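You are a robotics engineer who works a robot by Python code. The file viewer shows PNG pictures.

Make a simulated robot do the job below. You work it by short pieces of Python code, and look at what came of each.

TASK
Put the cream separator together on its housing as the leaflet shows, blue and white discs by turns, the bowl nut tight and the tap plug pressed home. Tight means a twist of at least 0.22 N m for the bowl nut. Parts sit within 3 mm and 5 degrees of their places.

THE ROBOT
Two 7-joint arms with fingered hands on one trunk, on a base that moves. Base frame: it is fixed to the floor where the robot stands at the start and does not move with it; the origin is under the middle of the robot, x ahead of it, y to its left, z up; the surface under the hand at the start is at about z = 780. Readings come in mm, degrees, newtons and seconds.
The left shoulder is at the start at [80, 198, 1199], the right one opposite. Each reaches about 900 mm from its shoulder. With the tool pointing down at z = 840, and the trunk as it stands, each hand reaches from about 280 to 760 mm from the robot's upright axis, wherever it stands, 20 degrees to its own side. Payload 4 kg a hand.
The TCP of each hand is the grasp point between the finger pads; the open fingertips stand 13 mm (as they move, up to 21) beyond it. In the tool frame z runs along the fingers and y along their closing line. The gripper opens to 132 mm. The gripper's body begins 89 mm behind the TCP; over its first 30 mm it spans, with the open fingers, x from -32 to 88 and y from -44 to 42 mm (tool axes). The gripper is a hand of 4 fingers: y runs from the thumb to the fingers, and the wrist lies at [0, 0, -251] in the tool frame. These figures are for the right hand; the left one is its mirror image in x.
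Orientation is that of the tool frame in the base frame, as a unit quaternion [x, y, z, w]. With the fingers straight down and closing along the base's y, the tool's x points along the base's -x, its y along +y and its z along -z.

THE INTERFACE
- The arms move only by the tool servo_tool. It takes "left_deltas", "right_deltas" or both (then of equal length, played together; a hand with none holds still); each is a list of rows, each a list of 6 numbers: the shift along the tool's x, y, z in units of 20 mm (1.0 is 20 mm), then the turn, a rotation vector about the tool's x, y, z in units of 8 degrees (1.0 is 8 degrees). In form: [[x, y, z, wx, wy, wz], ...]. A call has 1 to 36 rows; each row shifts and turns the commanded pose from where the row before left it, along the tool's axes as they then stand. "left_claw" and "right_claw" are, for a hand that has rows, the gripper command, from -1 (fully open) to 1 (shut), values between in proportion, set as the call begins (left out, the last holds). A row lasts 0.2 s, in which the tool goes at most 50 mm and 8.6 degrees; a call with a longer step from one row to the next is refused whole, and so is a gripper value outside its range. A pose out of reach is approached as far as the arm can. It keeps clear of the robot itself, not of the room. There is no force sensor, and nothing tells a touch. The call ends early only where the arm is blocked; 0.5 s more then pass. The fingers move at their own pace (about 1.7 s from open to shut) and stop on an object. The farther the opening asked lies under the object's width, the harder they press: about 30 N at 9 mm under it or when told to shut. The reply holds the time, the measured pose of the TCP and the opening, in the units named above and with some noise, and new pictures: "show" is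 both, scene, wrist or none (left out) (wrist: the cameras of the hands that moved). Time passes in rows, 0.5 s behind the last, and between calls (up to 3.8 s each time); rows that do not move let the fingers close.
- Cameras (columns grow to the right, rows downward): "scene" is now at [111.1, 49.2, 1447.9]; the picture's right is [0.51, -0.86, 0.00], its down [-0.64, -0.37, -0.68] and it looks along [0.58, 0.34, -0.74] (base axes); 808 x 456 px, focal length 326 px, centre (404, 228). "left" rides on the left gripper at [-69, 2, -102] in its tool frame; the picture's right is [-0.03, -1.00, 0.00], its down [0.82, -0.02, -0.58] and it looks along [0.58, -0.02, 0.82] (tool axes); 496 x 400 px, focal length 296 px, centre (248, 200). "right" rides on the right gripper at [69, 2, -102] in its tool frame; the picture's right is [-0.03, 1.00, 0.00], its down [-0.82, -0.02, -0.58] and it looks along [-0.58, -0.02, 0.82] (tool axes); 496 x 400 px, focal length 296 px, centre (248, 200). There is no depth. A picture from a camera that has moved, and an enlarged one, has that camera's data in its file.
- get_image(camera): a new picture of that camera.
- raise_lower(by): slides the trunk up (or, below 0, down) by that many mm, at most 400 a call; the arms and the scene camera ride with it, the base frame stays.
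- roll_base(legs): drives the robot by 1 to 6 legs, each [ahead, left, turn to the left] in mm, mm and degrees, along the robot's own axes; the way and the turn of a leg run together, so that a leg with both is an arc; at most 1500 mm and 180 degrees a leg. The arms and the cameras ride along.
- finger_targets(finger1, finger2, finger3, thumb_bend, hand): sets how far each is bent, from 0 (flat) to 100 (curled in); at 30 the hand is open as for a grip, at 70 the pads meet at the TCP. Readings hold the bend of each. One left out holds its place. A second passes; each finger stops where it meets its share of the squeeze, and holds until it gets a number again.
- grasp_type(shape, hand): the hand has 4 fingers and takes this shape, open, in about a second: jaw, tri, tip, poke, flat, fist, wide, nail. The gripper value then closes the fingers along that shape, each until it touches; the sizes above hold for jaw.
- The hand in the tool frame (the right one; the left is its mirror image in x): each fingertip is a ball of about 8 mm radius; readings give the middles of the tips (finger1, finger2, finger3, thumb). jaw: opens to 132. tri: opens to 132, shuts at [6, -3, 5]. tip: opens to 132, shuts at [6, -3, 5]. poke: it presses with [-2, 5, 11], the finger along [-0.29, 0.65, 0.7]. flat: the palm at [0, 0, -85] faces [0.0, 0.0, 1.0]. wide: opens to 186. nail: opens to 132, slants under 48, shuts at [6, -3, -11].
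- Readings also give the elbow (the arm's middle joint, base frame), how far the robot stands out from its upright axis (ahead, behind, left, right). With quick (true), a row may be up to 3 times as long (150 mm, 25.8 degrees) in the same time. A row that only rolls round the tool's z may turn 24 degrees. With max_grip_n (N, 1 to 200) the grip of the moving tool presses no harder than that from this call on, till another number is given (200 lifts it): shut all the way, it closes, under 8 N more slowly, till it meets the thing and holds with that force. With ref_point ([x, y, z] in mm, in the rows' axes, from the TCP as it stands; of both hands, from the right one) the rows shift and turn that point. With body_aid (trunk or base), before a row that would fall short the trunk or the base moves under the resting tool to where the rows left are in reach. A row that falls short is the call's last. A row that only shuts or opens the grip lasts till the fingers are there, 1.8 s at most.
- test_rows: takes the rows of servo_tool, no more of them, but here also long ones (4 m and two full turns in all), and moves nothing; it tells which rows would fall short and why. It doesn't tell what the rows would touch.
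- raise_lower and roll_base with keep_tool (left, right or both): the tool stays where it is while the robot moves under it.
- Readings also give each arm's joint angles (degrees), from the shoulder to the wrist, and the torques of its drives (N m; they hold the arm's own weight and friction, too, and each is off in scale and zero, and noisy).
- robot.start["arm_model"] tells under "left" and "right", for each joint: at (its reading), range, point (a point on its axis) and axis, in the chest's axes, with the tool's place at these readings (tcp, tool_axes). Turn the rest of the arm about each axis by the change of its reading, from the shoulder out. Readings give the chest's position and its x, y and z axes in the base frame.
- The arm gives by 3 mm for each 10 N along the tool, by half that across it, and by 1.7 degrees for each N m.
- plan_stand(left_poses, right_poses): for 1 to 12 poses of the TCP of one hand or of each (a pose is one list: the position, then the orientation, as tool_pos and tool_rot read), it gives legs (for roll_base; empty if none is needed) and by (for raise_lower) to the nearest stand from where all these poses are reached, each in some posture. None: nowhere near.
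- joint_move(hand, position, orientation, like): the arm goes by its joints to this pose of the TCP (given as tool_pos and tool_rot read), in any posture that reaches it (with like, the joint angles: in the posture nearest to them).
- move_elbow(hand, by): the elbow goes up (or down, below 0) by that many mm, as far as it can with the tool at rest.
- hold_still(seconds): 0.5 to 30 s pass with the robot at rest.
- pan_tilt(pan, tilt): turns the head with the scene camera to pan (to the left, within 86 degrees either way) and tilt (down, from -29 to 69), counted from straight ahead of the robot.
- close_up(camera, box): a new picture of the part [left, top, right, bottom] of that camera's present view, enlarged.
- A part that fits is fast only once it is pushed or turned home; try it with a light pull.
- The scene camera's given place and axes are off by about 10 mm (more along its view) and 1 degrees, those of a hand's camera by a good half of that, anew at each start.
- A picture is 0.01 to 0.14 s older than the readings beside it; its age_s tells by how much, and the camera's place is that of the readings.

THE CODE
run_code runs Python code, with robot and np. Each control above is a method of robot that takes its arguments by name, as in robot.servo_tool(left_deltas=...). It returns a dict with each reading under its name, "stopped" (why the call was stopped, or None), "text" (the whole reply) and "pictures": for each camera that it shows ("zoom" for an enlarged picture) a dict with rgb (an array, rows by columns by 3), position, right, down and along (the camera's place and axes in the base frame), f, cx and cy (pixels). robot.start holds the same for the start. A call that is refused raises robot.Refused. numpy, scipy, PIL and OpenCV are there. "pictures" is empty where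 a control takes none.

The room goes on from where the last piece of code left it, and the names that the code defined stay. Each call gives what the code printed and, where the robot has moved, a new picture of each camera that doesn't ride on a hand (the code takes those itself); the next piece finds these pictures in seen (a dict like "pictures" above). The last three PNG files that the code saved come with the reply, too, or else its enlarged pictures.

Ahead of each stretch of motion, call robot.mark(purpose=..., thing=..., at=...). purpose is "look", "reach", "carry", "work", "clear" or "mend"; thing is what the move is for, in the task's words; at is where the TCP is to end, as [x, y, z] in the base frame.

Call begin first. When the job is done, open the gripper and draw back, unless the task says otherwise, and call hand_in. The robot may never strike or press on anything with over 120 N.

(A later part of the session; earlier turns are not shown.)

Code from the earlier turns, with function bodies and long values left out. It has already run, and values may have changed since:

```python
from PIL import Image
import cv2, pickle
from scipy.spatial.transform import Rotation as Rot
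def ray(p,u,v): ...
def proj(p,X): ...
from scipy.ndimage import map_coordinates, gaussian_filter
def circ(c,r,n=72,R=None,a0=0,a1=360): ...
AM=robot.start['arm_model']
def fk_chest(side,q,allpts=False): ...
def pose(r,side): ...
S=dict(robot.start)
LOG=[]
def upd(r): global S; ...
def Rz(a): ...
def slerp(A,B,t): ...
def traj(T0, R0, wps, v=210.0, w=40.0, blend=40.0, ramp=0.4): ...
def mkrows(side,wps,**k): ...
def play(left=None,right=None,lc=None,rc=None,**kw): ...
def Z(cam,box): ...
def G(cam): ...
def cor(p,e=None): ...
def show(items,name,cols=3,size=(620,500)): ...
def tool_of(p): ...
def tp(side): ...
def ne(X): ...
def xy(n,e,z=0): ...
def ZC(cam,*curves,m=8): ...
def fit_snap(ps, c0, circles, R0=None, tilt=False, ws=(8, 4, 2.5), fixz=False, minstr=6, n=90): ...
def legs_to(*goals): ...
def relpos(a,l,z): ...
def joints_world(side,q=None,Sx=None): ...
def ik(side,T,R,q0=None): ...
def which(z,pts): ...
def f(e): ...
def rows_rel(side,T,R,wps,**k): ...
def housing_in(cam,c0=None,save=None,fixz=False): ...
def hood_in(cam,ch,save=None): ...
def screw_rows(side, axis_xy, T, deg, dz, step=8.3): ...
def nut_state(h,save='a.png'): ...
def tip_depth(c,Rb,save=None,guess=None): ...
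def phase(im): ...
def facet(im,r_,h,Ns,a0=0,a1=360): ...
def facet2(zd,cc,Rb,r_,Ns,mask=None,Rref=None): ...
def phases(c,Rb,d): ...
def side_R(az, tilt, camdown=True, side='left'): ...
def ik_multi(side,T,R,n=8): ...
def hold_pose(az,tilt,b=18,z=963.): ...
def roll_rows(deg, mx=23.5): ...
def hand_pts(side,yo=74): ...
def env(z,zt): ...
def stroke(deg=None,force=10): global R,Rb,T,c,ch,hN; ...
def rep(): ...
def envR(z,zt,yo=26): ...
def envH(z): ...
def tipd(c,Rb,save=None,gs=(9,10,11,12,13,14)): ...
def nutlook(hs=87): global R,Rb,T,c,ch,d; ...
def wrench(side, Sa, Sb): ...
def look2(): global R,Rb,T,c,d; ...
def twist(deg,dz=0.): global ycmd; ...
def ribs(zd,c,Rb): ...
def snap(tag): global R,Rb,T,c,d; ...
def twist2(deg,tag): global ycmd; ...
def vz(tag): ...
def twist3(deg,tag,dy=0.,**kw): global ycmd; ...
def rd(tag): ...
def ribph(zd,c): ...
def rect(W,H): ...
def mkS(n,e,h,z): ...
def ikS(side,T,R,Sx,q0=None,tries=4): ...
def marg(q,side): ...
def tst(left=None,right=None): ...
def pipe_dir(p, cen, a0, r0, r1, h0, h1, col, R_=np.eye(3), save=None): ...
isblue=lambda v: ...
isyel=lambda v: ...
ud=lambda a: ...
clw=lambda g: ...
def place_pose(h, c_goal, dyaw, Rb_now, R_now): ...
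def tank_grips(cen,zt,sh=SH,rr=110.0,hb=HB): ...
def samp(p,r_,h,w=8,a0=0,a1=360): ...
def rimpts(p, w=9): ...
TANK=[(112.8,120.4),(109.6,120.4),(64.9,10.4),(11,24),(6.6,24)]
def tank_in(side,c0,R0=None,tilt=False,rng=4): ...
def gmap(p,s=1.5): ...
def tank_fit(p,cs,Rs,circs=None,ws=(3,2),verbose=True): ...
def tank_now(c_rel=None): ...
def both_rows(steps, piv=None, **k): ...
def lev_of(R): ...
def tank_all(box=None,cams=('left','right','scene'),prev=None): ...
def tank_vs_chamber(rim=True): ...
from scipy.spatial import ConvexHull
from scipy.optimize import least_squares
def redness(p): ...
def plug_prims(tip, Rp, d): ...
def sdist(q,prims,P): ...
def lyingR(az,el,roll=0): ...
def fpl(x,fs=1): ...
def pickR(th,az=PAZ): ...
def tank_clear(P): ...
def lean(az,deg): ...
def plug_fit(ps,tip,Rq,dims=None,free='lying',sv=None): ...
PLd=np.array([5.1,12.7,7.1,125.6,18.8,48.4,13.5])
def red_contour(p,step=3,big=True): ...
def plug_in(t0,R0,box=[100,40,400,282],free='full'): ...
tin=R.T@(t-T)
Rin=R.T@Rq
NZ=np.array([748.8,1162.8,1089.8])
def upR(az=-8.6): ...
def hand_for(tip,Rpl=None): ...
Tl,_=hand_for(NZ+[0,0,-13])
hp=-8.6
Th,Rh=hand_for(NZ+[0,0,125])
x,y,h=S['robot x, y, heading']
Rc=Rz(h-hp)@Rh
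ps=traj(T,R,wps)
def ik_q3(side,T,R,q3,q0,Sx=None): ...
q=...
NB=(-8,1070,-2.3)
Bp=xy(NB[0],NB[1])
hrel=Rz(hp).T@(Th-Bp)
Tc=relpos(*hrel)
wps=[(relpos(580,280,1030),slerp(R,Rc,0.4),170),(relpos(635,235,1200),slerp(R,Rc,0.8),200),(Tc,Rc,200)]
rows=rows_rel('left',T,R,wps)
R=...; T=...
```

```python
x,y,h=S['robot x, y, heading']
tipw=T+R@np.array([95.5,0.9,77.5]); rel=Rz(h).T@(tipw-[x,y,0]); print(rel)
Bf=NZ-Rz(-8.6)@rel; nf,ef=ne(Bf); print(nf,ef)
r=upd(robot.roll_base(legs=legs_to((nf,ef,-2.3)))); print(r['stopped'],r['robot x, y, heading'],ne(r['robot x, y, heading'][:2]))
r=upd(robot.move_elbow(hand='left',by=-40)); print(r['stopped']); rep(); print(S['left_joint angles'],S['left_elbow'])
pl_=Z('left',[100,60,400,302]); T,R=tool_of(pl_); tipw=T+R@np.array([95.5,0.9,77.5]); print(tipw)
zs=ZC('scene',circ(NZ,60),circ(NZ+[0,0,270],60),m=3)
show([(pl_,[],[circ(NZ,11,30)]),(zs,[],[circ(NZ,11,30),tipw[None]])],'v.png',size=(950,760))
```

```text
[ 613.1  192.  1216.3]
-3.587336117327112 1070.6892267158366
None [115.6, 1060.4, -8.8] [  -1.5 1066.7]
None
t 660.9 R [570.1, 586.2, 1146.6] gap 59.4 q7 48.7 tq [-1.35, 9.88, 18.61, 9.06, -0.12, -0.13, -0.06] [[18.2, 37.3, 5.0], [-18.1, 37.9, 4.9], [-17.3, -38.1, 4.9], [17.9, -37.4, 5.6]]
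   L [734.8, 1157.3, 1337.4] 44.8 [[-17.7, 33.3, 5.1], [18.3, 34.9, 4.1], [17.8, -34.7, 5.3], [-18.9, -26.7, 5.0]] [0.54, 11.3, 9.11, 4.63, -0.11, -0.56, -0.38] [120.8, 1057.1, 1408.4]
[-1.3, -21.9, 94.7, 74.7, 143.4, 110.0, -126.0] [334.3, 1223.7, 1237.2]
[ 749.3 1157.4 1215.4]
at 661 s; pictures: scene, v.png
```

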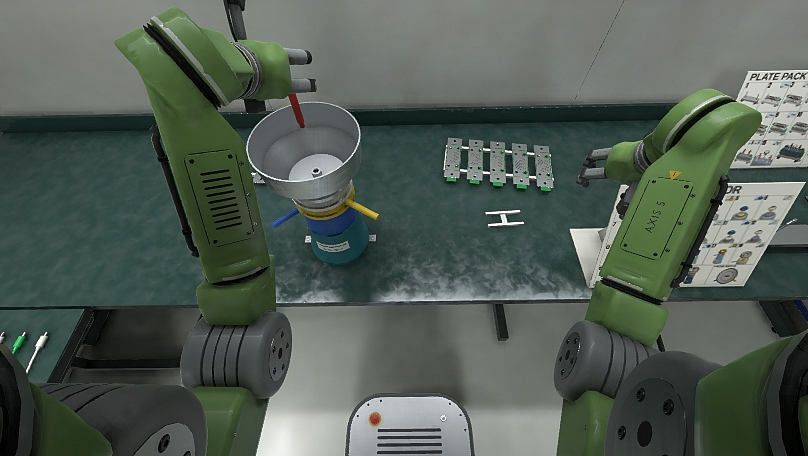

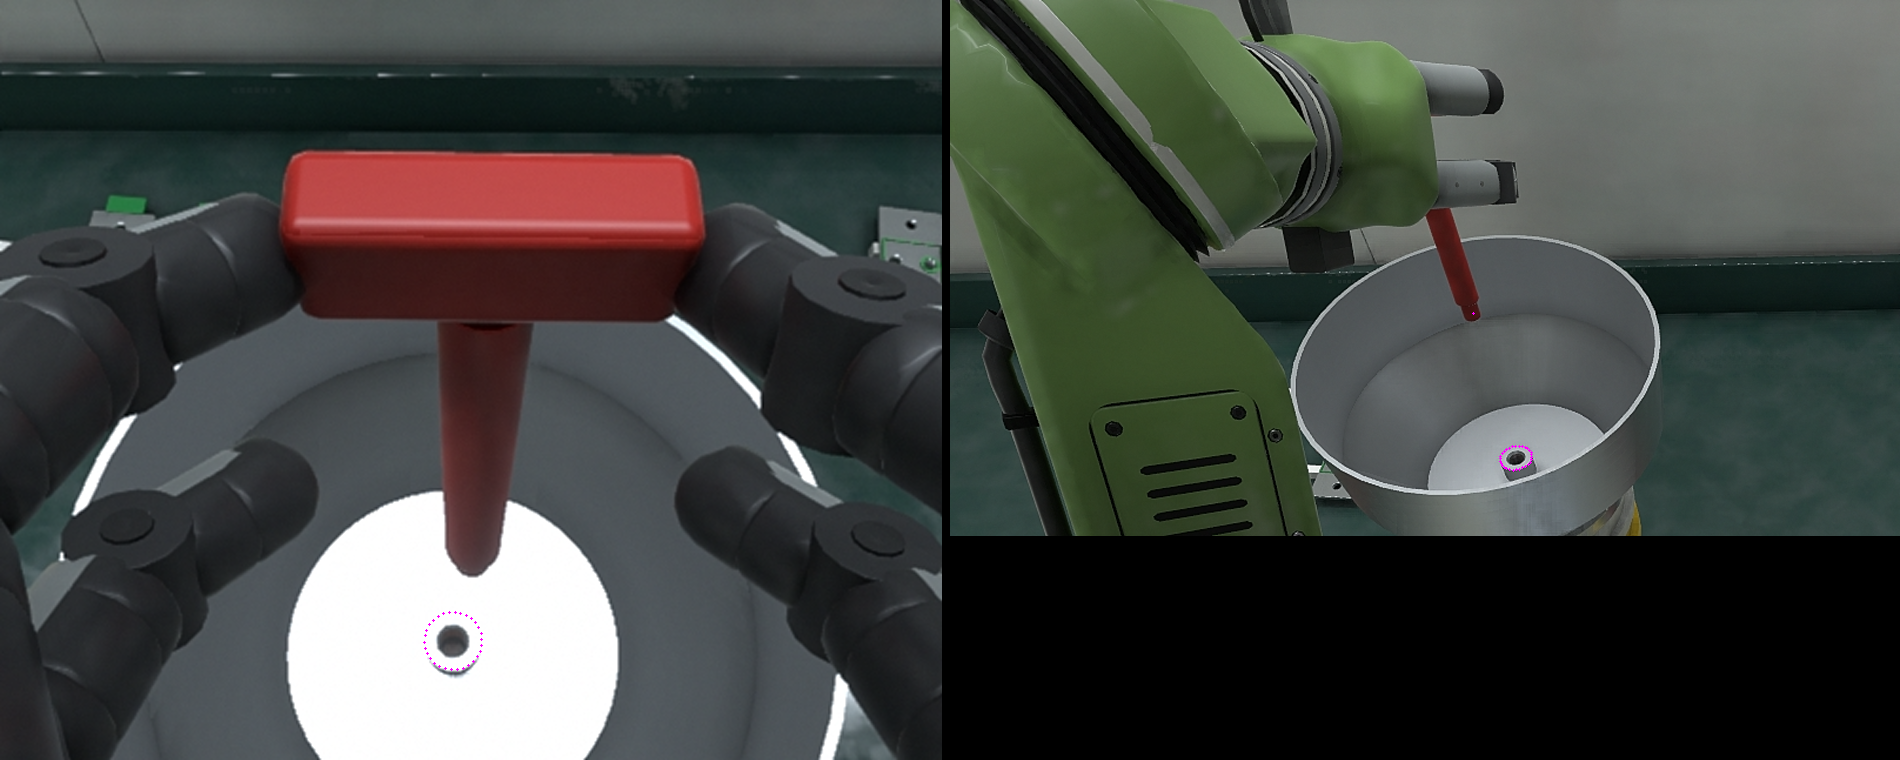

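```python
print([l_ for l_ in S['text'].split('\n') if not any(l_.startswith(k) for k in('left_','right_'))])
print([(k,S[k]) for k in S if k not in LOG[-3] and k!='pictures'])
for sd in ('left','right'):
    print(sd,[(l_['t'],l_[sd+'_joint angles'][:4]) for l_ in LOG if l_[sd+'_joint angles'][1]<-38][:25])
tst(mkrows('left',[(pose(S,'left')[0]+[0,0,-140],None,100)]))
```

```text
['t: 660.9', 'trunk travel left (down, up): [-818.0, 22.0]', 'robot x, y, heading: [115.7, 1060.5, -8.8]', 'stands out: [625.0, 275.0, 275.0, 466.0]', 'chest position: [120.8, 1057.1, 1408.4]', 'chest axes: [[0.9888, -0.1495, -0.002], [0.1495, 0.9888, 0.0003], [0.0019, -0.0006, 1.0]]', 'head pan, tilt: [0.0, 58.0]']
[]
left [(377.7, [-46.8, -46.7, 26.2, 112.7]), (380.0, [-40.2, -40.8, 27.0, 106.9]), (383.3, [-40.3, -40.9, 27.0, 106.9]), (384.8, [-40.2, -40.9, 27.1, 106.9]), (388.3, [-40.3, -40.7, 26.7, 107.1]), (393.2, [-40.2, -42.0, 29.0, 105.9]), (397.9, [-40.2, -40.6, 26.6, 106.8]), (403.6, [-40.4, -38.7, 23.3, 109.0]), (409.2, [-40.5, -38.3, 22.5, 108.5]), (432.0, [-45.8, -42.6, 15.3, 115.4]), (653.2, [18.1, -38.7, 95.2, 43.6])]
right [(185.6, [18.6, -41.3, 38.2, 94.1]), (186.6, [19.4, -39.3, 35.8, 91.8]), (187.7, [19.4, -39.4, 35.8, 91.8]), (194.7, [-15.9, -42.3, 33.3, 99.7]), (196.0, [-16.0, -40.4, 31.1, 97.5]), (197.1, [-16.0, -40.4, 31.2, 97.5]), (576.1, [-29.6, -50.0, 93.0, 74.9]), (577.8, [-29.5, -47.2, 87.8, 77.0])]
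10 rows: every row is in reach
at 661 s; pictures: scene
```

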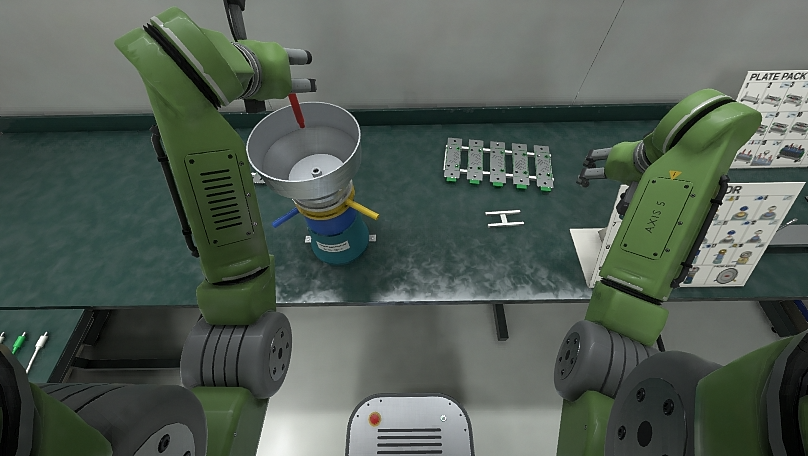

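```python
def red_sub(p,prims,w=3.0,step=3):
    # sub-pixel outline: half-way level of the red chroma across the model's silhouette
    q=cor(p); im=gaussian_filter(p['rgb'].astype(float),(0.6,0.6,0)); rd=im[...,0]-(im[...,1]+im[...,2])/2; H,W=rd.shape; out=[]
    hs=[ConvexHull(proj(q,X)) for X in prims]
    for i,hh in enumerate(hs):
        V=hh.points[hh.vertices]
        for a,b in zip(V,np.roll(V,-1,0)):
            L=np.linalg.norm(b-a); 
            if L<0.3: continue
            n=np.array([(b-a)[1],-(b-a)[0]])/L
            for s_ in (np.arange(max(1,int(L/step)))+.5)/max(1,int(L/step)):
                c=a+(b-a)*s_
                if any((c@h2.equations[:,:2].T+h2.equations[:,2]).max()<1.0 for j,h2 in enumerate(hs) if j!=i): continue
                ss=np.arange(-w-2,w+2.01,0.25); P=c+ss[:,None]*n
                if P.min()<1 or P[:,0].max()>W-2 or P[:,1].max()>H-2: continue
                v=map_coordinates(rd,[P[:,1]-.5,P[:,0]-.5],order=1); g=v[:-6]-v[6:]; j=int(np.argmax(g))
                if g[j]<7 or v[min(j+14,len(v)-1)]>22 or j<2 or j>len(g)-3: continue
                lo,hi=max(0,j-5),min(len(g),j+6); ww=np.clip(g[lo:hi]-0.5*g[j],0,None); out.append(c+n*(ss[3:-3][lo:hi]@ww/ww.sum()))
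    return np.array(out).reshape(-1,2)
def plug_fit2(ps,offs,tip,Rq,dims,fitd=False,ws=(8,4,3),prior=0.05):
    qs=[cor(p) for p in ps]; dims=np.array(dims,float)
    for w in ws:
        Pc=[red_sub(p,plug_prims(tip+o_,Rq,dims),w) for p,o_ in zip(ps,offs)]
        def pz(x):
            Rn=Rq@Rot.from_rotvec(np.radians(x[3:6])).as_matrix(); return tip+Rq[:,2]*135+x[:3]-Rn[:,2]*135,Rn,(dims+x[6:] if fitd else dims)
        def f(x):
            t,R,d=pz(x); return np.concatenate([sdist(q,plug_prims(t+o_,R,d),P) for q,P,o_ in zip(qs,Pc,offs)]+[x[:6]*prior,x[6:]*1.0])
        s=least_squares(f,np.zeros(13 if fitd else 6),loss='cauchy',f_scale=1.0); tip,Rq,dims=pz(s.x)
    return tip,Rq,dims,float(np.median(np.abs(s.fun))),[(p,[P[::2]],plug_prims(tip+o_,Rq,dims)) for p,P,o_ in zip(ps,Pc,offs)]
def nozzle_offs():
    out=[]
    pl_=Z('left',[60,150,430,400]); zs=ZC('scene',circ(NZ+[0,0,96],118),circ(NZ,70),m=2)
    for p,cs_ in ((pl_,[TANK[2],TANK[4]]),(zs,TANK)):
        c,R_,e,g=fit_snap(p,NZ-[0,0,24],cs_,ws=(5,3,2),minstr=5,n=120); out.append(c+[0,0,24]-NZ); print(p['cam'],'nozzle',(c+[0,0,24]).round(1),round(e,2),[len(x[1]) for x in g])
    return out
offs=nozzle_offs()
T,R=tp('left'); a_=np.radians(59.5); ax=-np.array([np.sin(a_),-0.017,np.cos(a_)]); xx=np.array([0,1.,0]); xx-=ax*(ax@xx); xx/=np.linalg.norm(xx); Rin=np.stack([xx,np.cross(ax,xx),ax],1); tin=np.array([-19,3.2,7.5])-135*ax
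t=T+R@tin; Rq=R@Rin
ps=[Z('left',[150,80,360,250]),ZC('scene',circ(t,25),circ(t+[0,0,100],25),m=2)]
t,Rq,d,e,it=plug_fit2(ps,offs,t-offs[0],Rq,PLd,fitd=True); print(t.round(1),np.degrees(Rq[:,2]).round(1),'handle az',np.degrees(np.arctan2(Rq[1,0],Rq[0,0])).round(1),d.round(1),e)
print('in tool',(R.T@(t+offs[0]+Rq[:,2]*135-T)).round(1))
show(it,'v.png',size=(950,760))
```

```text
left nozzle [ 748.1 1163.  1093.6] 0.35 [113, 111]
scene nozzle [ 748.6 1162.9 1089.9] 0.23 [114, 117, 56, 120, 120]
[ 747.5 1157.6 1215.4] [ 2.6 -0.4 57.2] handle az 80.9 [  4.9  12.1   6.9 122.4  19.   48.1  11.4] 0.11428676340324273
in tool [-23.    3.4   5.2]
at 661 s; pictures: v.png
```

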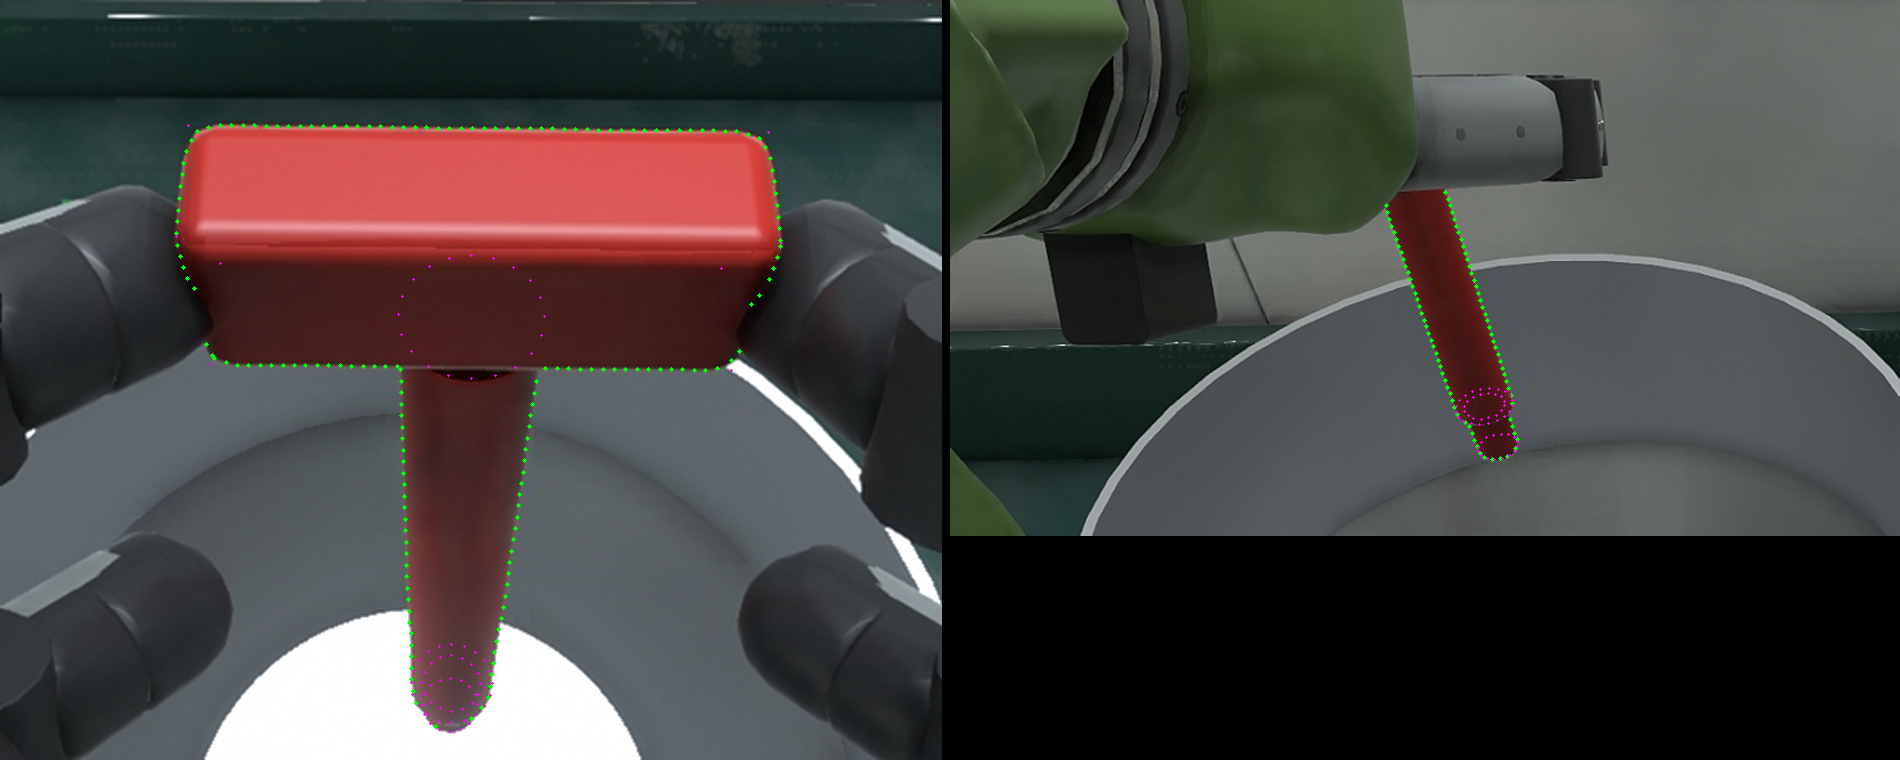

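```python
p=ps[1]; q=cor(p); k=808/950
for nm,(uu,vv) in dict(bl=(1066,340),bm=(1146,343),br=(1218,320),tl=(1044,236),tm=(1130,236),tr=(1203,245)).items():
    o_,d_=ray(q,(uu-950)*k,vv*k); o2=R.T@(o_-T); d2=R.T@d_
    print(nm,[ (o2+d2*(yy-o2[1])/d2[1]).round().tolist() for yy in (-15,0,15,40)])
zr=Z('scene',[560,100,720,240]); zl=Z('scene',[160,0,340,140]); pr=G('right')
show([(zl,[],[]),(zr,[],[]),(pr,[],[])],'v.png',cols=2,size=(950,600))
```

```text
bl [[44.0, -15.0, -181.0], [48.0, 0.0, -148.0], [51.0, 15.0, -116.0], [57.0, 40.0, -62.0]]
bm [[48.0, -15.0, -153.0], [51.0, 0.0, -119.0], [55.0, 15.0, -84.0], [61.0, 40.0, -26.0]]
br [[47.0, -15.0, -124.0], [51.0, 0.0, -86.0], [55.0, 15.0, -49.0], [61.0, 40.0, 13.0]]
tl [[30.0, -15.0, -181.0], [32.0, 0.0, -149.0], [35.0, 15.0, -117.0], [38.0, 40.0, -63.0]]
tm [[32.0, -15.0, -152.0], [34.0, 0.0, -117.0], [37.0, 15.0, -83.0], [41.0, 40.0, -25.0]]
tr [[35.0, -15.0, -125.0], [38.0, 0.0, -88.0], [41.0, 15.0, -50.0], [45.0, 40.0, 11.0]]
at 661 s; pictures: v.png
```

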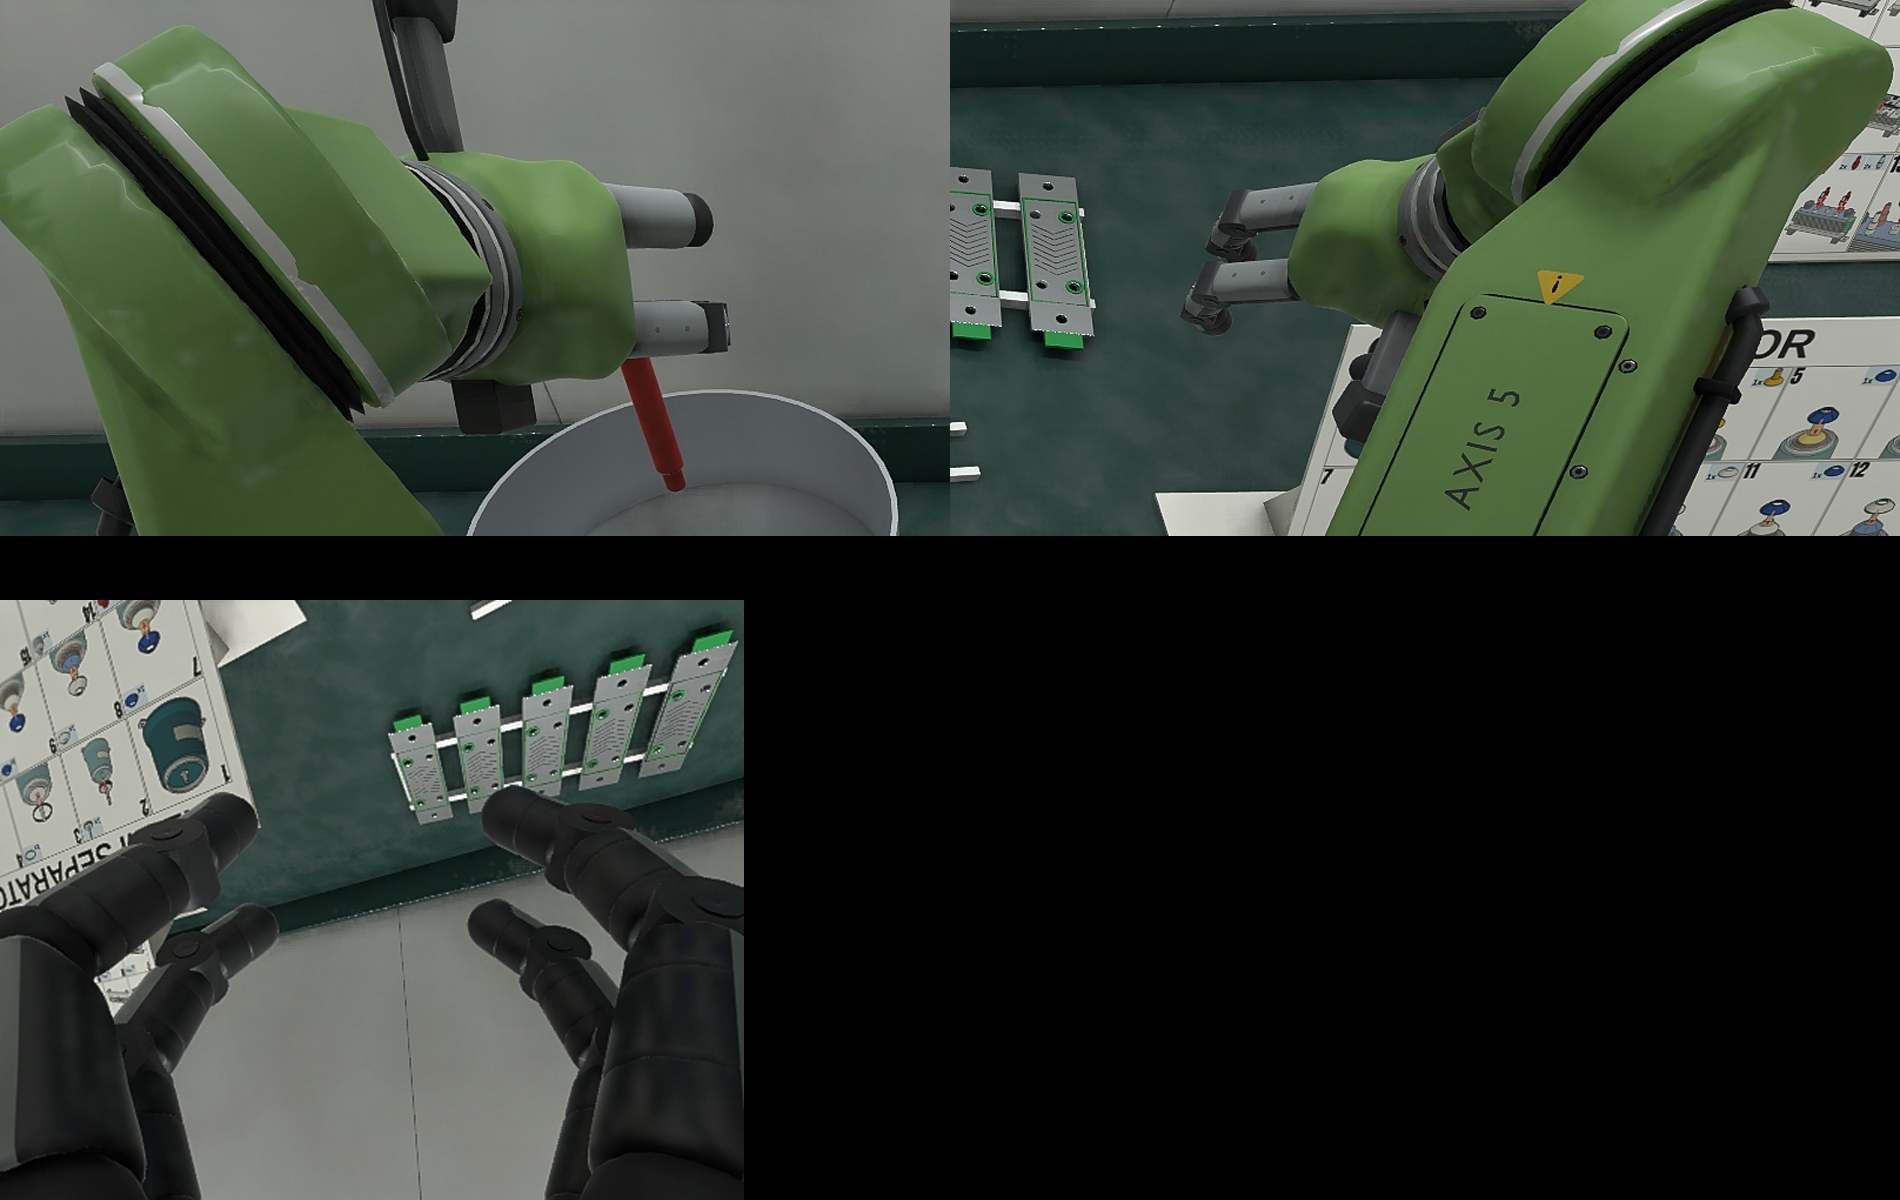

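```python
PLd2=d.copy(); Qc=upR()@Rq.T; print(np.degrees(Rot.from_matrix(Qc).as_rotvec()))
T,R=tp('left'); tin=R.T@(t-T); Rin=R.T@Rq
Tg,Rg=hand_for(NZ+[0,0,10]); print(Tg)
rows=rows_rel('left',T,R,[(Tg+[0,0,45],Rg,110),(Tg,Rg,55)],blend=20)
if tst(rows):
    robot.mark(purpose='carry',thing='tap plug',at=[float(v) for v in hand_for(NZ-[0,0,12])[0]])
    play(left=rows); rep(); print(S['left_joint angles'])
    T,R=tp('left'); t=T+R@tin; Rq=R@Rin; print('predicted tip',t.round(1))
    pl_=Z('left',[190,170,310,267]); zs=ZC('scene',circ(NZ,25),circ(t+[0,0,90],25),m=2)
    show([(pl_,[],[circ(NZ+offs[0],6.6,30)]+plug_prims(t,Rq,PLd2)),(zs,[],[circ(NZ,6.6,30)]+plug_prims(t,Rq,PLd2))],'v.png',size=(950,760))
```

```text
[-0.4 -2.6  0.5]
[ 731.6 1162.5 1221.4]
10 rows: every row is in reach
t 663.2 R [569.7, 586.2, 1146.8] gap 59.4 q7 49.4 tq [-2.61, 10.1, 18.61, 8.16, 0.02, -0.01, -0.1] [[18.2, 37.3, 5.0], [-18.1, 37.9, 4.9], [-17.3, -38.1, 4.9], [17.9, -37.4, 5.6]]
   L [731.9, 1162.4, 1223.2] 44.8 [[-17.7, 33.3, 5.1], [18.3, 34.9, 4.1], [17.8, -34.7, 5.3], [-18.9, -26.7, 5.0]] [0.14, 9.91, 8.94, 4.89, -0.13, -0.67, -0.34] [120.3, 1057.8, 1404.2]
[-0.8, -33.4, 75.7, 91.6, 152.9, 88.3, -116.2]
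predicted tip [ 749.5 1162.9 1100.6]
at 663 s; pictures: scene, v.png
```

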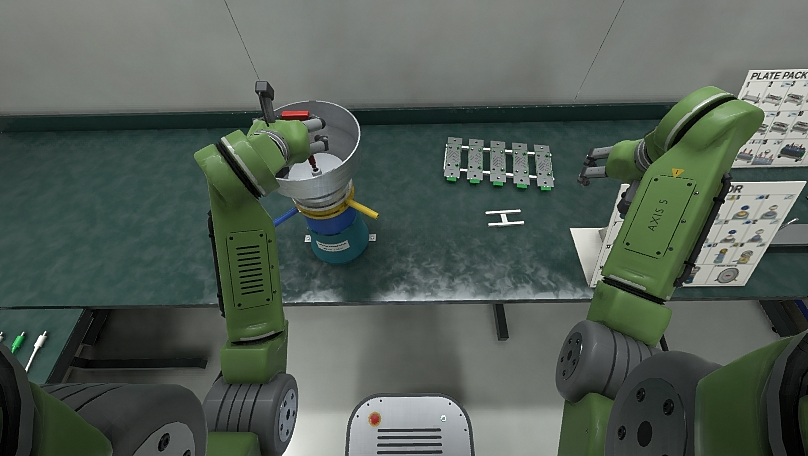

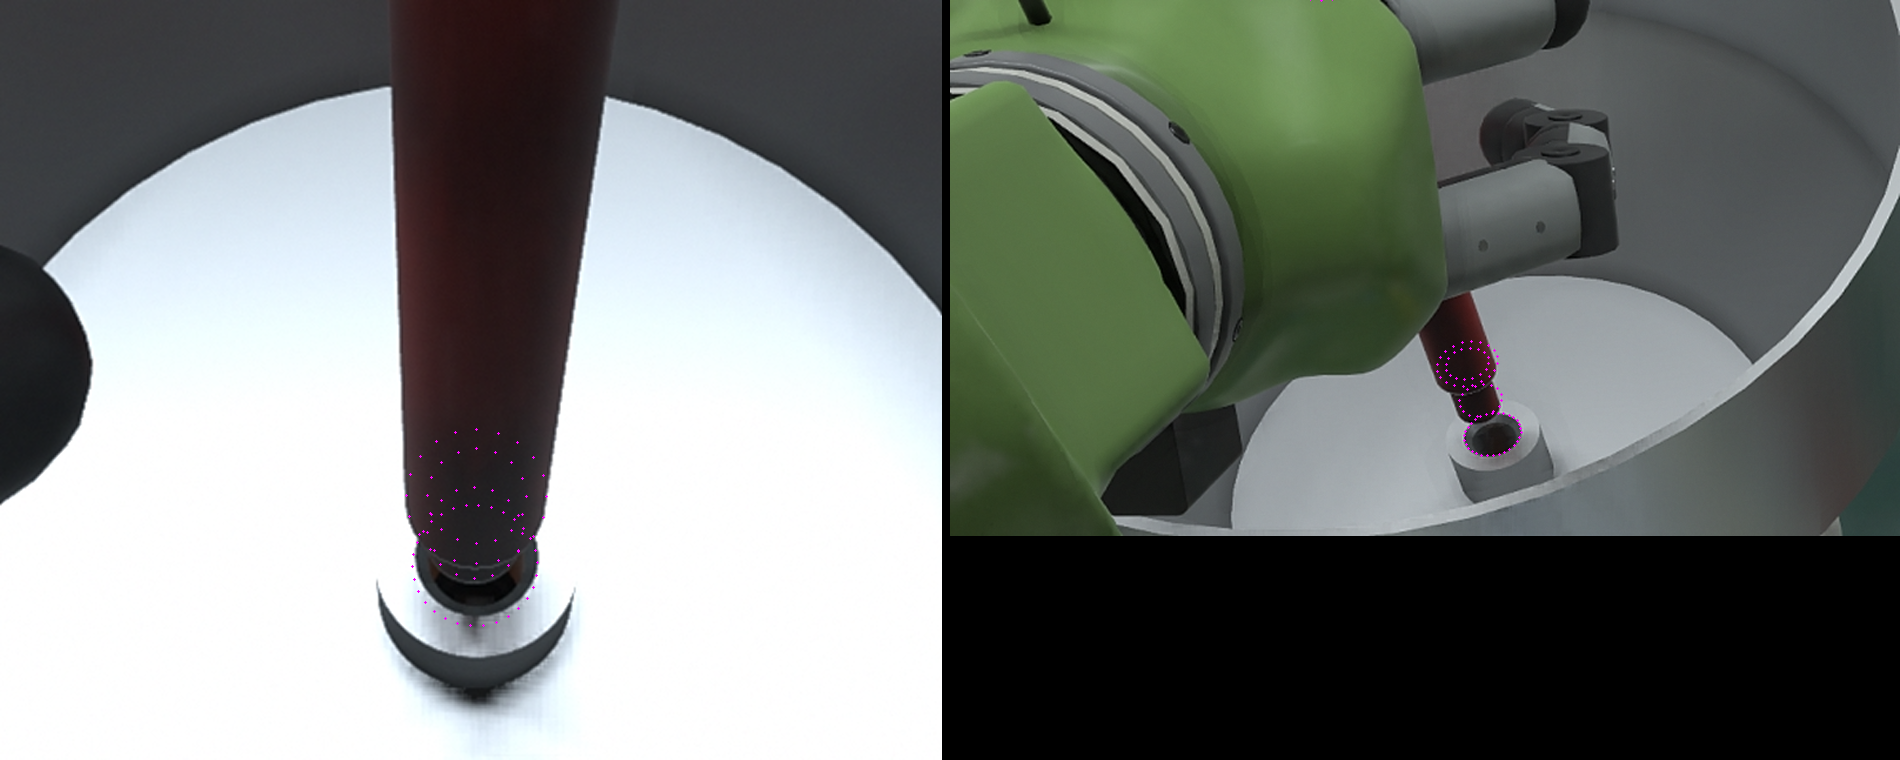

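```python
def tip_vs_bore(tguess):
    pl_=Z('left',[215,195,285,251]); zs=ZC('scene',circ(NZ-[0,0,10],16),circ(NZ+[0,0,35],16),m=1)
    return pl_,zs
pl_,zs=tip_vs_bore(t); T,R=tool_of(pl_)
ql=cor(pl_); qs_=cor(zs)
# bore circle in each view (height fixed), near arc only in the hand view
cl,_,e1,g1=fit_snap(pl_,NZ,[(6.6,0,171-75,171+75)],ws=(9,5,3),fixz=True,minstr=10); cs_,_,e2,g2=fit_snap(zs,NZ,[(6.6,0,200-100,200+100)],ws=(5,3),fixz=True,minstr=6)
print(cl.round(1),e1,cs_.round(1),e2)
im=pl_['rgb'].astype(float); im=np.clip(255*(im/255)**0.55,0,255).astype(np.uint8); p2=dict(pl_,rgb=im)
show([(p2,[g1[0][1][::3]],plug_prims(t,Rq,PLd2)),(zs,[g2[0][1][::3]],plug_prims(t,Rq,PLd2))],'v.png',size=(950,760))
```

```text
[ 750.1 1162.4 1089.8] 0.12844799254273143 [ 748.6 1162.9 1089.8] 0.3555697030817499
at 663 s; pictures: v.png
```

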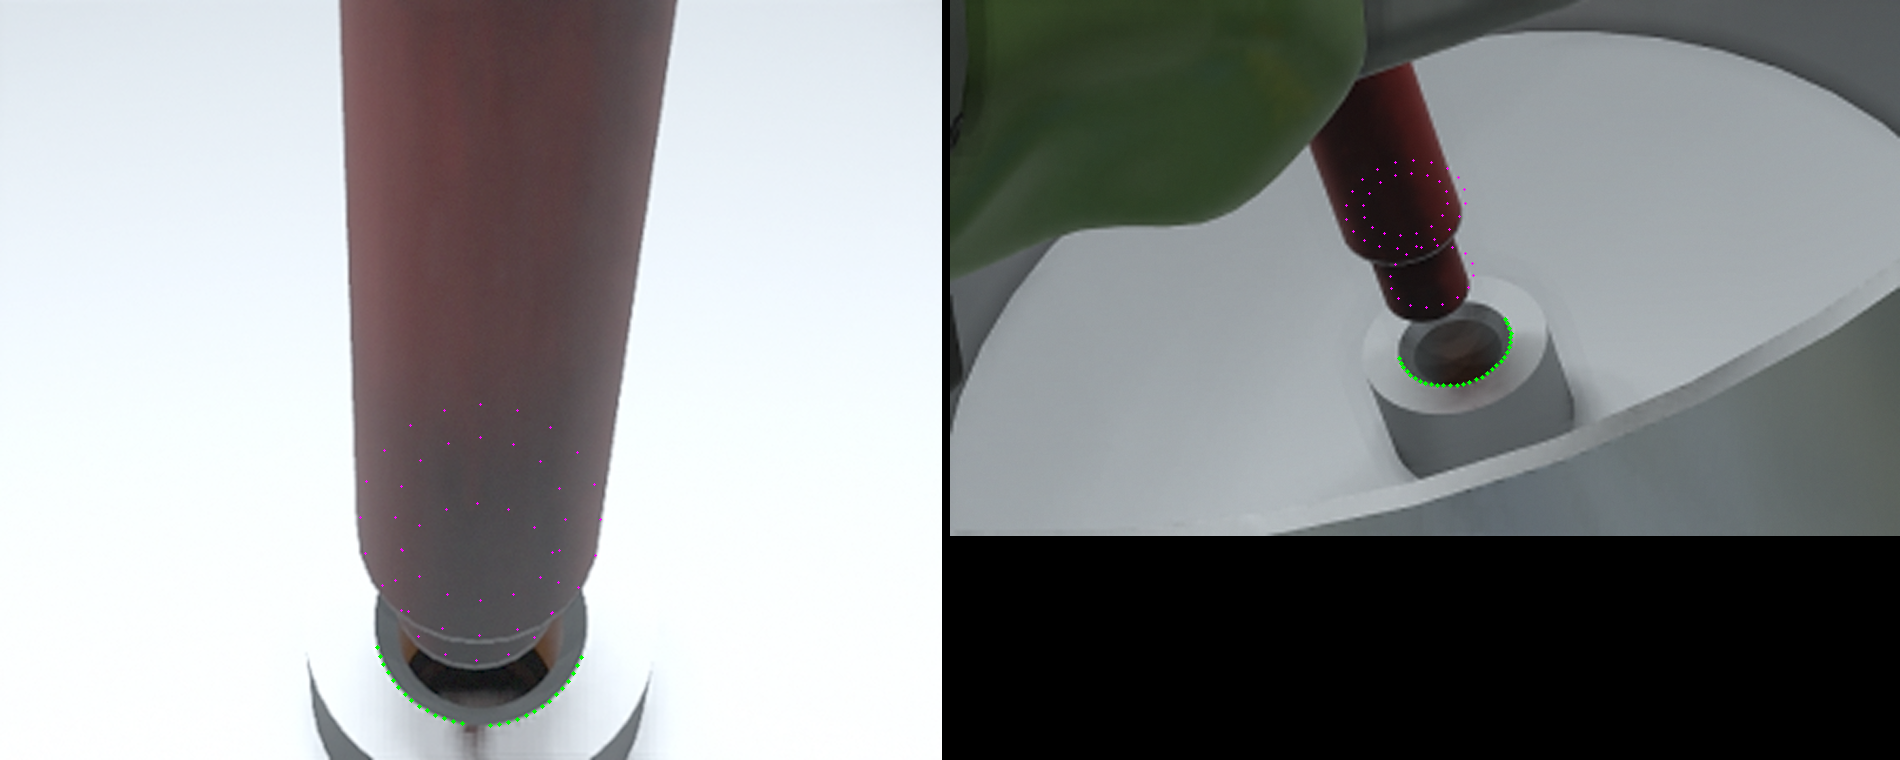

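```python
fw=ud(-8.6); lf=ud(81.4); Sc=dict(S)
T,R=tp('left'); Tm=T+fw*1.0-lf*0.4-[0,0,10.4]   # TCP with the tip at the mouth
play(left=rows_rel('left',T,R,[(Tm+[0,0,5],R,20),(Tm-[0,0,4],R,15)],blend=3)); rep()
def look_plug():
    pl_=Z('left',[150,90,360,260]); zs=ZC('scene',circ(NZ-[0,0,10],16),circ(NZ+[0,0,35],16),m=1); pz_=Z('left',[215,195,285,251]); T,R=tool_of(pl_)
    print('TCP rel. to mouth pose: fore %.1f left %.1f up %.1f'%((T-Tm)@fw,(T-Tm)@lf,(T-Tm)[2]),'wrench',wrench('left',Sc,S).round(1),S['left_fingertips'])
    im=np.clip(255*(pz_['rgb']/255.)**0.55,0,255).astype(np.uint8)
    show([(pl_,[],[]),(dict(pz_,rgb=im),[],[]),(zs,[],[])],'v.png',size=(660,530)); return pl_,zs
pl_,zs=look_plug()
```

```text
t 665.0 R [569.7, 586.2, 1146.7] gap 59.4 q7 49.4 tq [-1.71, 9.86, 18.31, 8.12, -0.04, -0.02, -0.31] [[18.2, 37.3, 5.0], [-18.1, 37.9, 4.9], [-17.3, -38.1, 4.9], [17.9, -37.4, 5.6]]
   L [731.1, 1163.0, 1207.7] 44.8 [[-17.7, 33.3, 5.1], [18.3, 34.9, 4.1], [17.8, -34.7, 5.3], [-18.9, -26.7, 5.0]] [0.59, 9.54, 8.59, 5.32, -0.05, -0.74, -0.41] [120.3, 1057.7, 1404.2]
TCP rel. to mouth pose: fore -0.7 left 1.8 up -5.3 wrench [ 2.1 -1.7  0.8  0.2  0.5  0.4] [[-17.7, 33.3, 5.1], [18.3, 34.9, 4.1], [17.8, -34.7, 5.3], [-18.9, -26.7, 5.0]]
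at 665 s; pictures: scene, v.png
```

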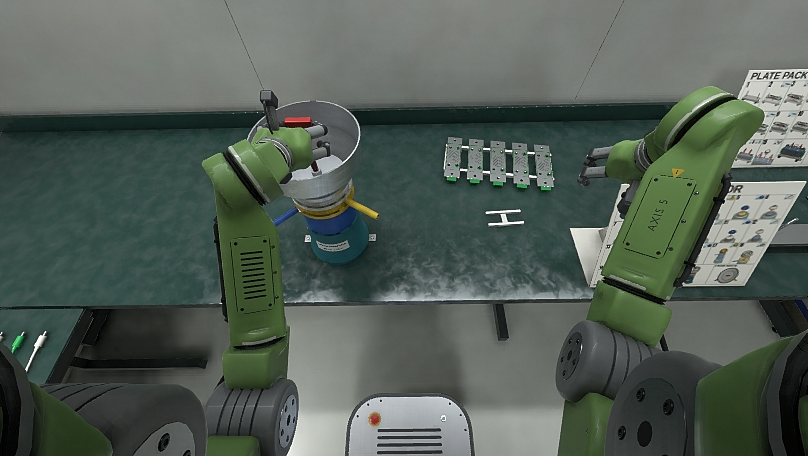

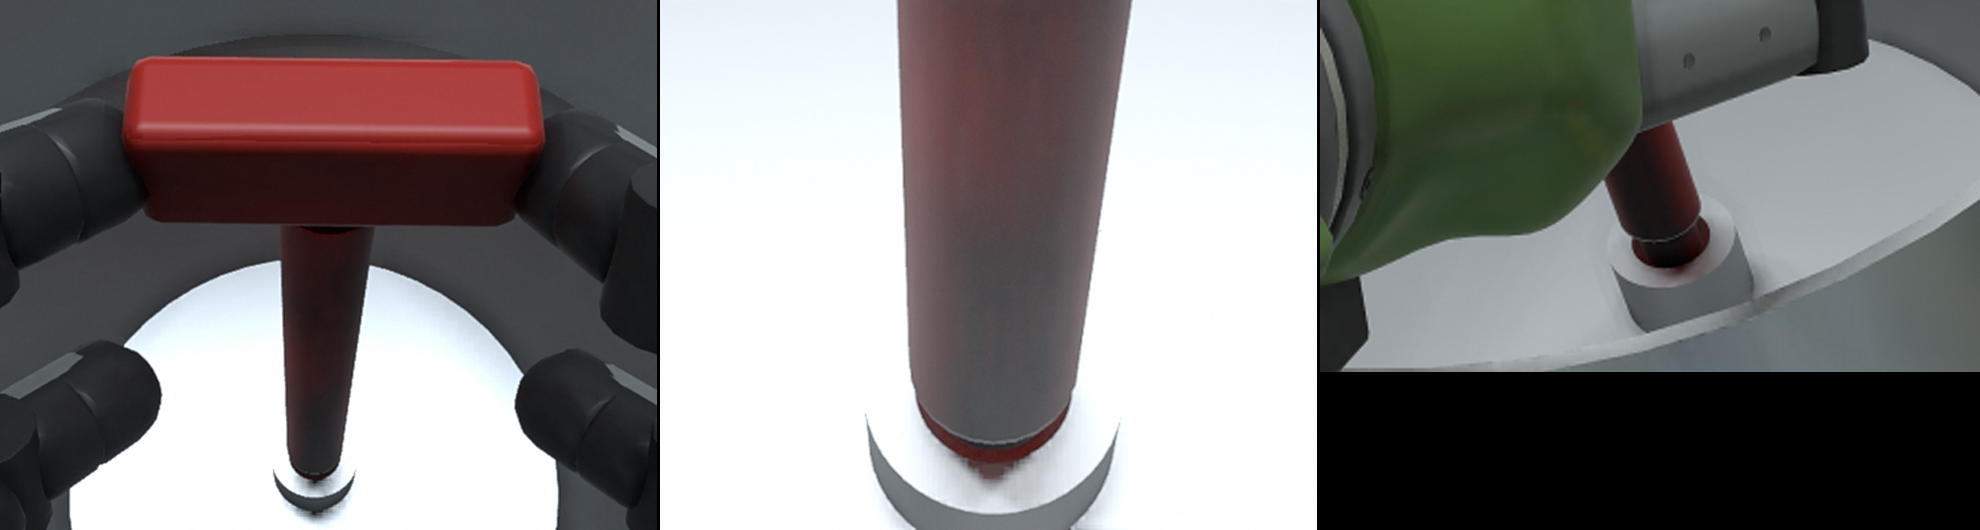

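```python
robot.mark(purpose='work',thing='tap plug',at=[float(v) for v in Tm-[0,0,12]])
Sc=dict(S); pl0=pl_
T,R=tp('left')
play(left=rows_rel('left',T,R,[(Tm+lf*0.5-[0,0,13.5],R,14)])); rep()
pl_,zs=look_plug()
```

```text
t 666.2 R [569.6, 586.3, 1146.8] gap 59.4 q7 49.4 tq [-1.69, 10.31, 18.08, 7.9, -0.04, -0.13, -0.06] [[18.2, 37.3, 5.0], [-18.1, 37.9, 4.9], [-17.3, -38.1, 4.9], [17.9, -37.4, 5.6]]
   L [733.3, 1161.9, 1199.7] 44.8 [[-17.7, 33.3, 5.1], [18.3, 34.9, 4.1], [17.8, -34.7, 5.3], [-18.9, -26.7, 5.0]] [0.03, 7.63, 7.86, 4.85, 0.04, -0.46, -0.28] [120.2, 1057.8, 1404.3]
TCP rel. to mouth pose: fore 2.5 left -0.6 up -11.4 wrench [ 3.5  1.   2.5  0.   0.7 -0.3] [[-17.7, 33.3, 5.1], [18.3, 34.9, 4.1], [17.8, -34.7, 5.3], [-18.9, -26.7, 5.0]]
at 666 s; pictures: scene, v.png
```

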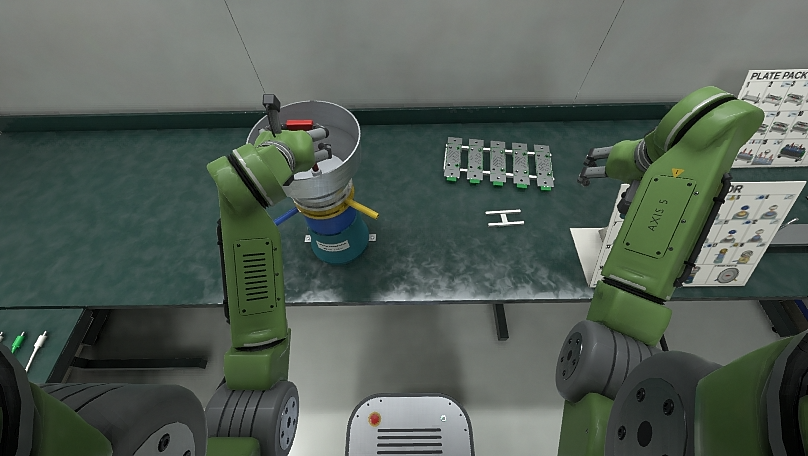

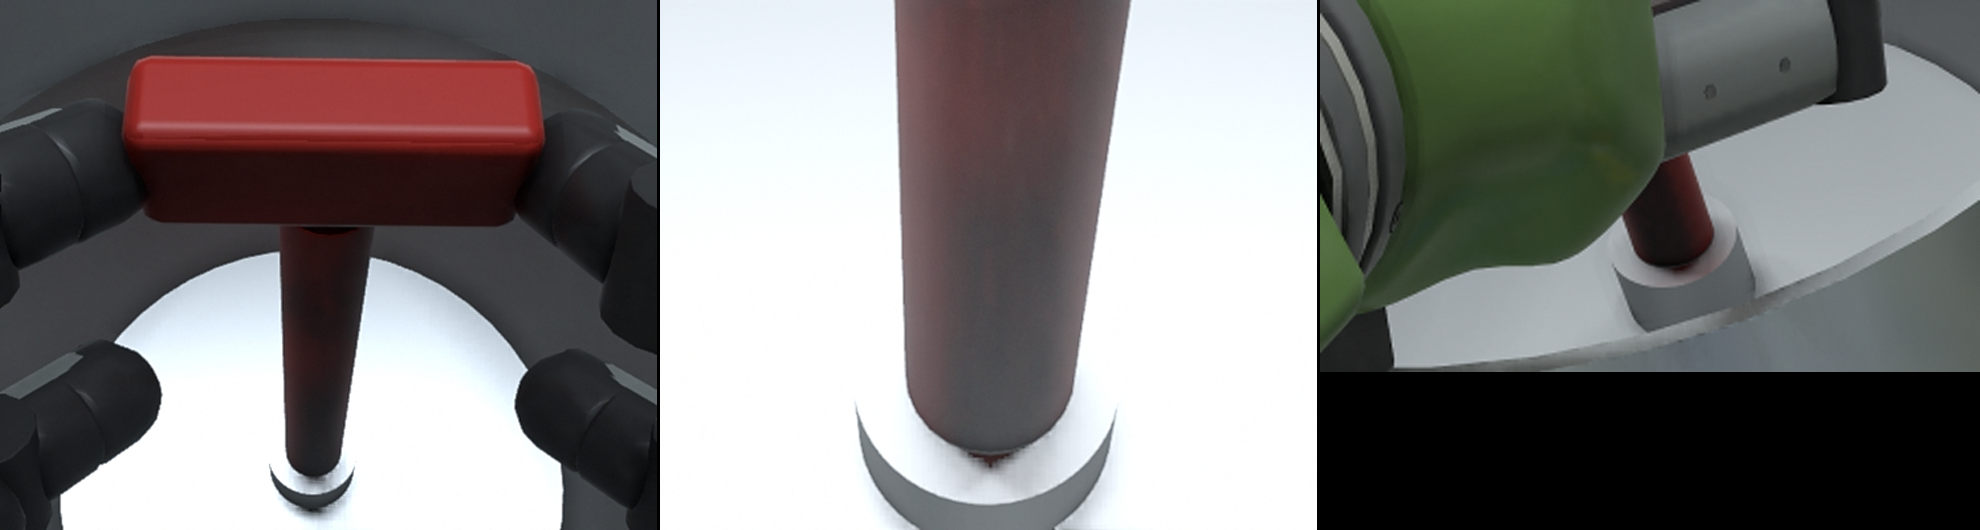

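```python
def shoulder_gap(show_=True,z0=1.0):
    zs=ZC('scene',circ(NZ-[0,0,10],16),circ(NZ+[0,0,35],16),m=1); q=cor(zs)
    az=np.degrees(np.arctan2(*(q['position']-NZ)[[1,0]]))
    cn,_,e1,g1=fit_snap(zs,NZ,[(11,0,az-100,az+100)],ws=(5,3),fixz=True,minstr=5)
    out=[]
    for dz in np.arange(-2,6,0.1):
        uv=proj(q,circ(cn+[0,0,dz],6.9,40,None,az-60,az+60)); uv2=proj(q,circ(cn+[0,0,dz-0.5],6.9,40,None,az-60,az+60)); uv1=proj(q,circ(cn+[0,0,dz+0.5],6.9,40,None,az-60,az+60))
        gr=zs['rgb'][...,1].astype(float); f=lambda w:map_coordinates(gr,[w[:,1]-.5,w[:,0]-.5],order=1).mean()
        out.append((f(uv2)-f(uv1),dz,f(uv)))
    b=max(out); print('nozzle',cn.round(1),'shoulder above nozzle top %.1f'%b[1],[int(o_[2]) for o_ in out[::3]])
    u0,v0=proj(q,cn[None])[0]; cr=zs['rgb'][int(v0)-110:int(v0)+110,int(u0)-130:int(u0)+130]
    cr=cv2.resize(np.clip(255*(cr/255.)**0.7,0,255).astype(np.uint8),None,fx=3,fy=3,interpolation=cv2.INTER_CUBIC)
    return b[1],cr
gp,cr0=shoulder_gap(); Image.fromarray(cr0).save('v.png')
```

```text
nozzle [ 748.7 1162.7 1089.8] shoulder above nozzle top 0.3 [96, 92, 86, 80, 73, 66, 58, 49, 35, 22, 14, 13, 14, 16, 17, 18, 20, 20, 21, 22, 22, 22, 23, 23, 23, 23, 23]
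at 666 s; pictures: v.png
```

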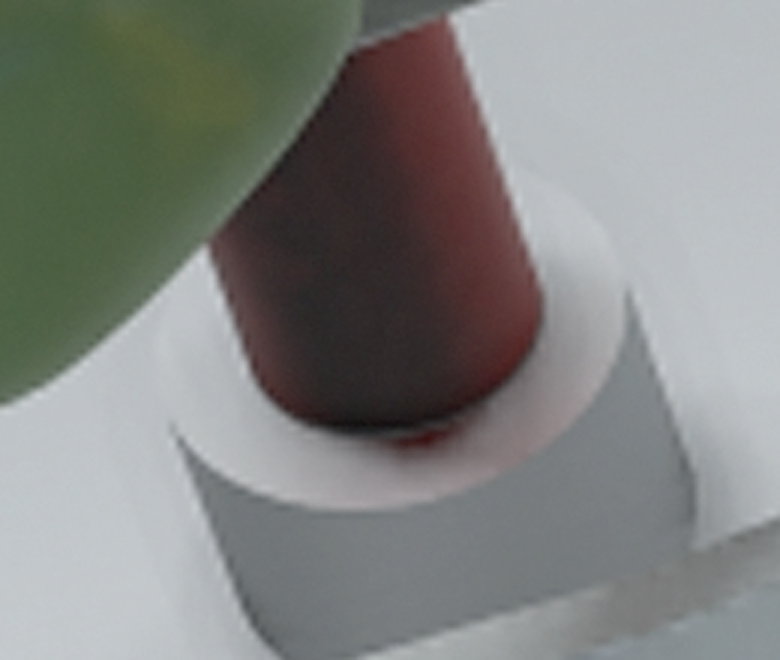

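```python
T,R=tp('left')
play(left=rows_rel('left',T,R,[(T-fw*2.0+lf*0.4-[0,0,4.0],R,10)])); rep()
pl_,zs=look_plug(); gp,cr1=shoulder_gap()
t2,Rq2,d2,e,it=plug_fit2([pl_],[np.zeros(3)],NZ-[0,0,12],upR(),PLd2); T,R=tool_of(pl_); print('handle in tool',(R.T@(t2+Rq2[:,2]*132-T)).round(1),np.degrees(Rq2[:,2]).round(1))
t2,Rq2,d2,e,it=plug_fit2([pl0],[np.zeros(3)],NZ-[0,0,5],upR(),PLd2); T,R=tool_of(pl0); print('before       ',(R.T@(t2+Rq2[:,2]*132-T)).round(1),np.degrees(Rq2[:,2]).round(1))
Image.fromarray(np.hstack([cr0,cr1])).save('w.png')
```

```text
t 667.2 R [569.6, 586.3, 1146.7] gap 59.4 q7 49.4 tq [-2.19, 9.25, 18.9, 8.73, -0.05, 0.03, -0.06] [[18.2, 37.3, 5.0], [-18.1, 37.9, 4.9], [-17.3, -38.1, 4.9], [17.9, -37.4, 5.6]]
   L [730.8, 1162.2, 1199.2] 44.8 [[-17.7, 33.3, 5.1], [18.3, 34.9, 4.1], [17.8, -34.7, 5.3], [-18.9, -26.7, 5.0]] [-0.04, 2.22, 4.92, 2.48, 0.28, 0.74, -0.35] [120.0, 1057.8, 1404.3]
TCP rel. to mouth pose: fore -2.1 left -0.5 up -11.3 wrench [10.8 -0.4  9.4  0.3  1.6 -0. ] [[-17.7, 33.3, 5.1], [18.3, 34.9, 4.1], [17.8, -34.7, 5.3], [-18.9, -26.7, 5.0]]
nozzle [ 748.7 1162.6 1089.8] shoulder above nozzle top 0.3 [94, 90, 85, 79, 73, 68, 61, 50, 33, 18, 12, 12, 14, 16, 17, 18, 19, 20, 21, 22, 22, 23, 23, 23, 23, 23, 23]
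handle in tool [-21.1   3.7   6.7] [-1.2  0.3 57.3]
before        [-20.4   3.3   6.8] [-0.9  0.1 57.3]
at 667 s; pictures: scene, v.png, w.png
```

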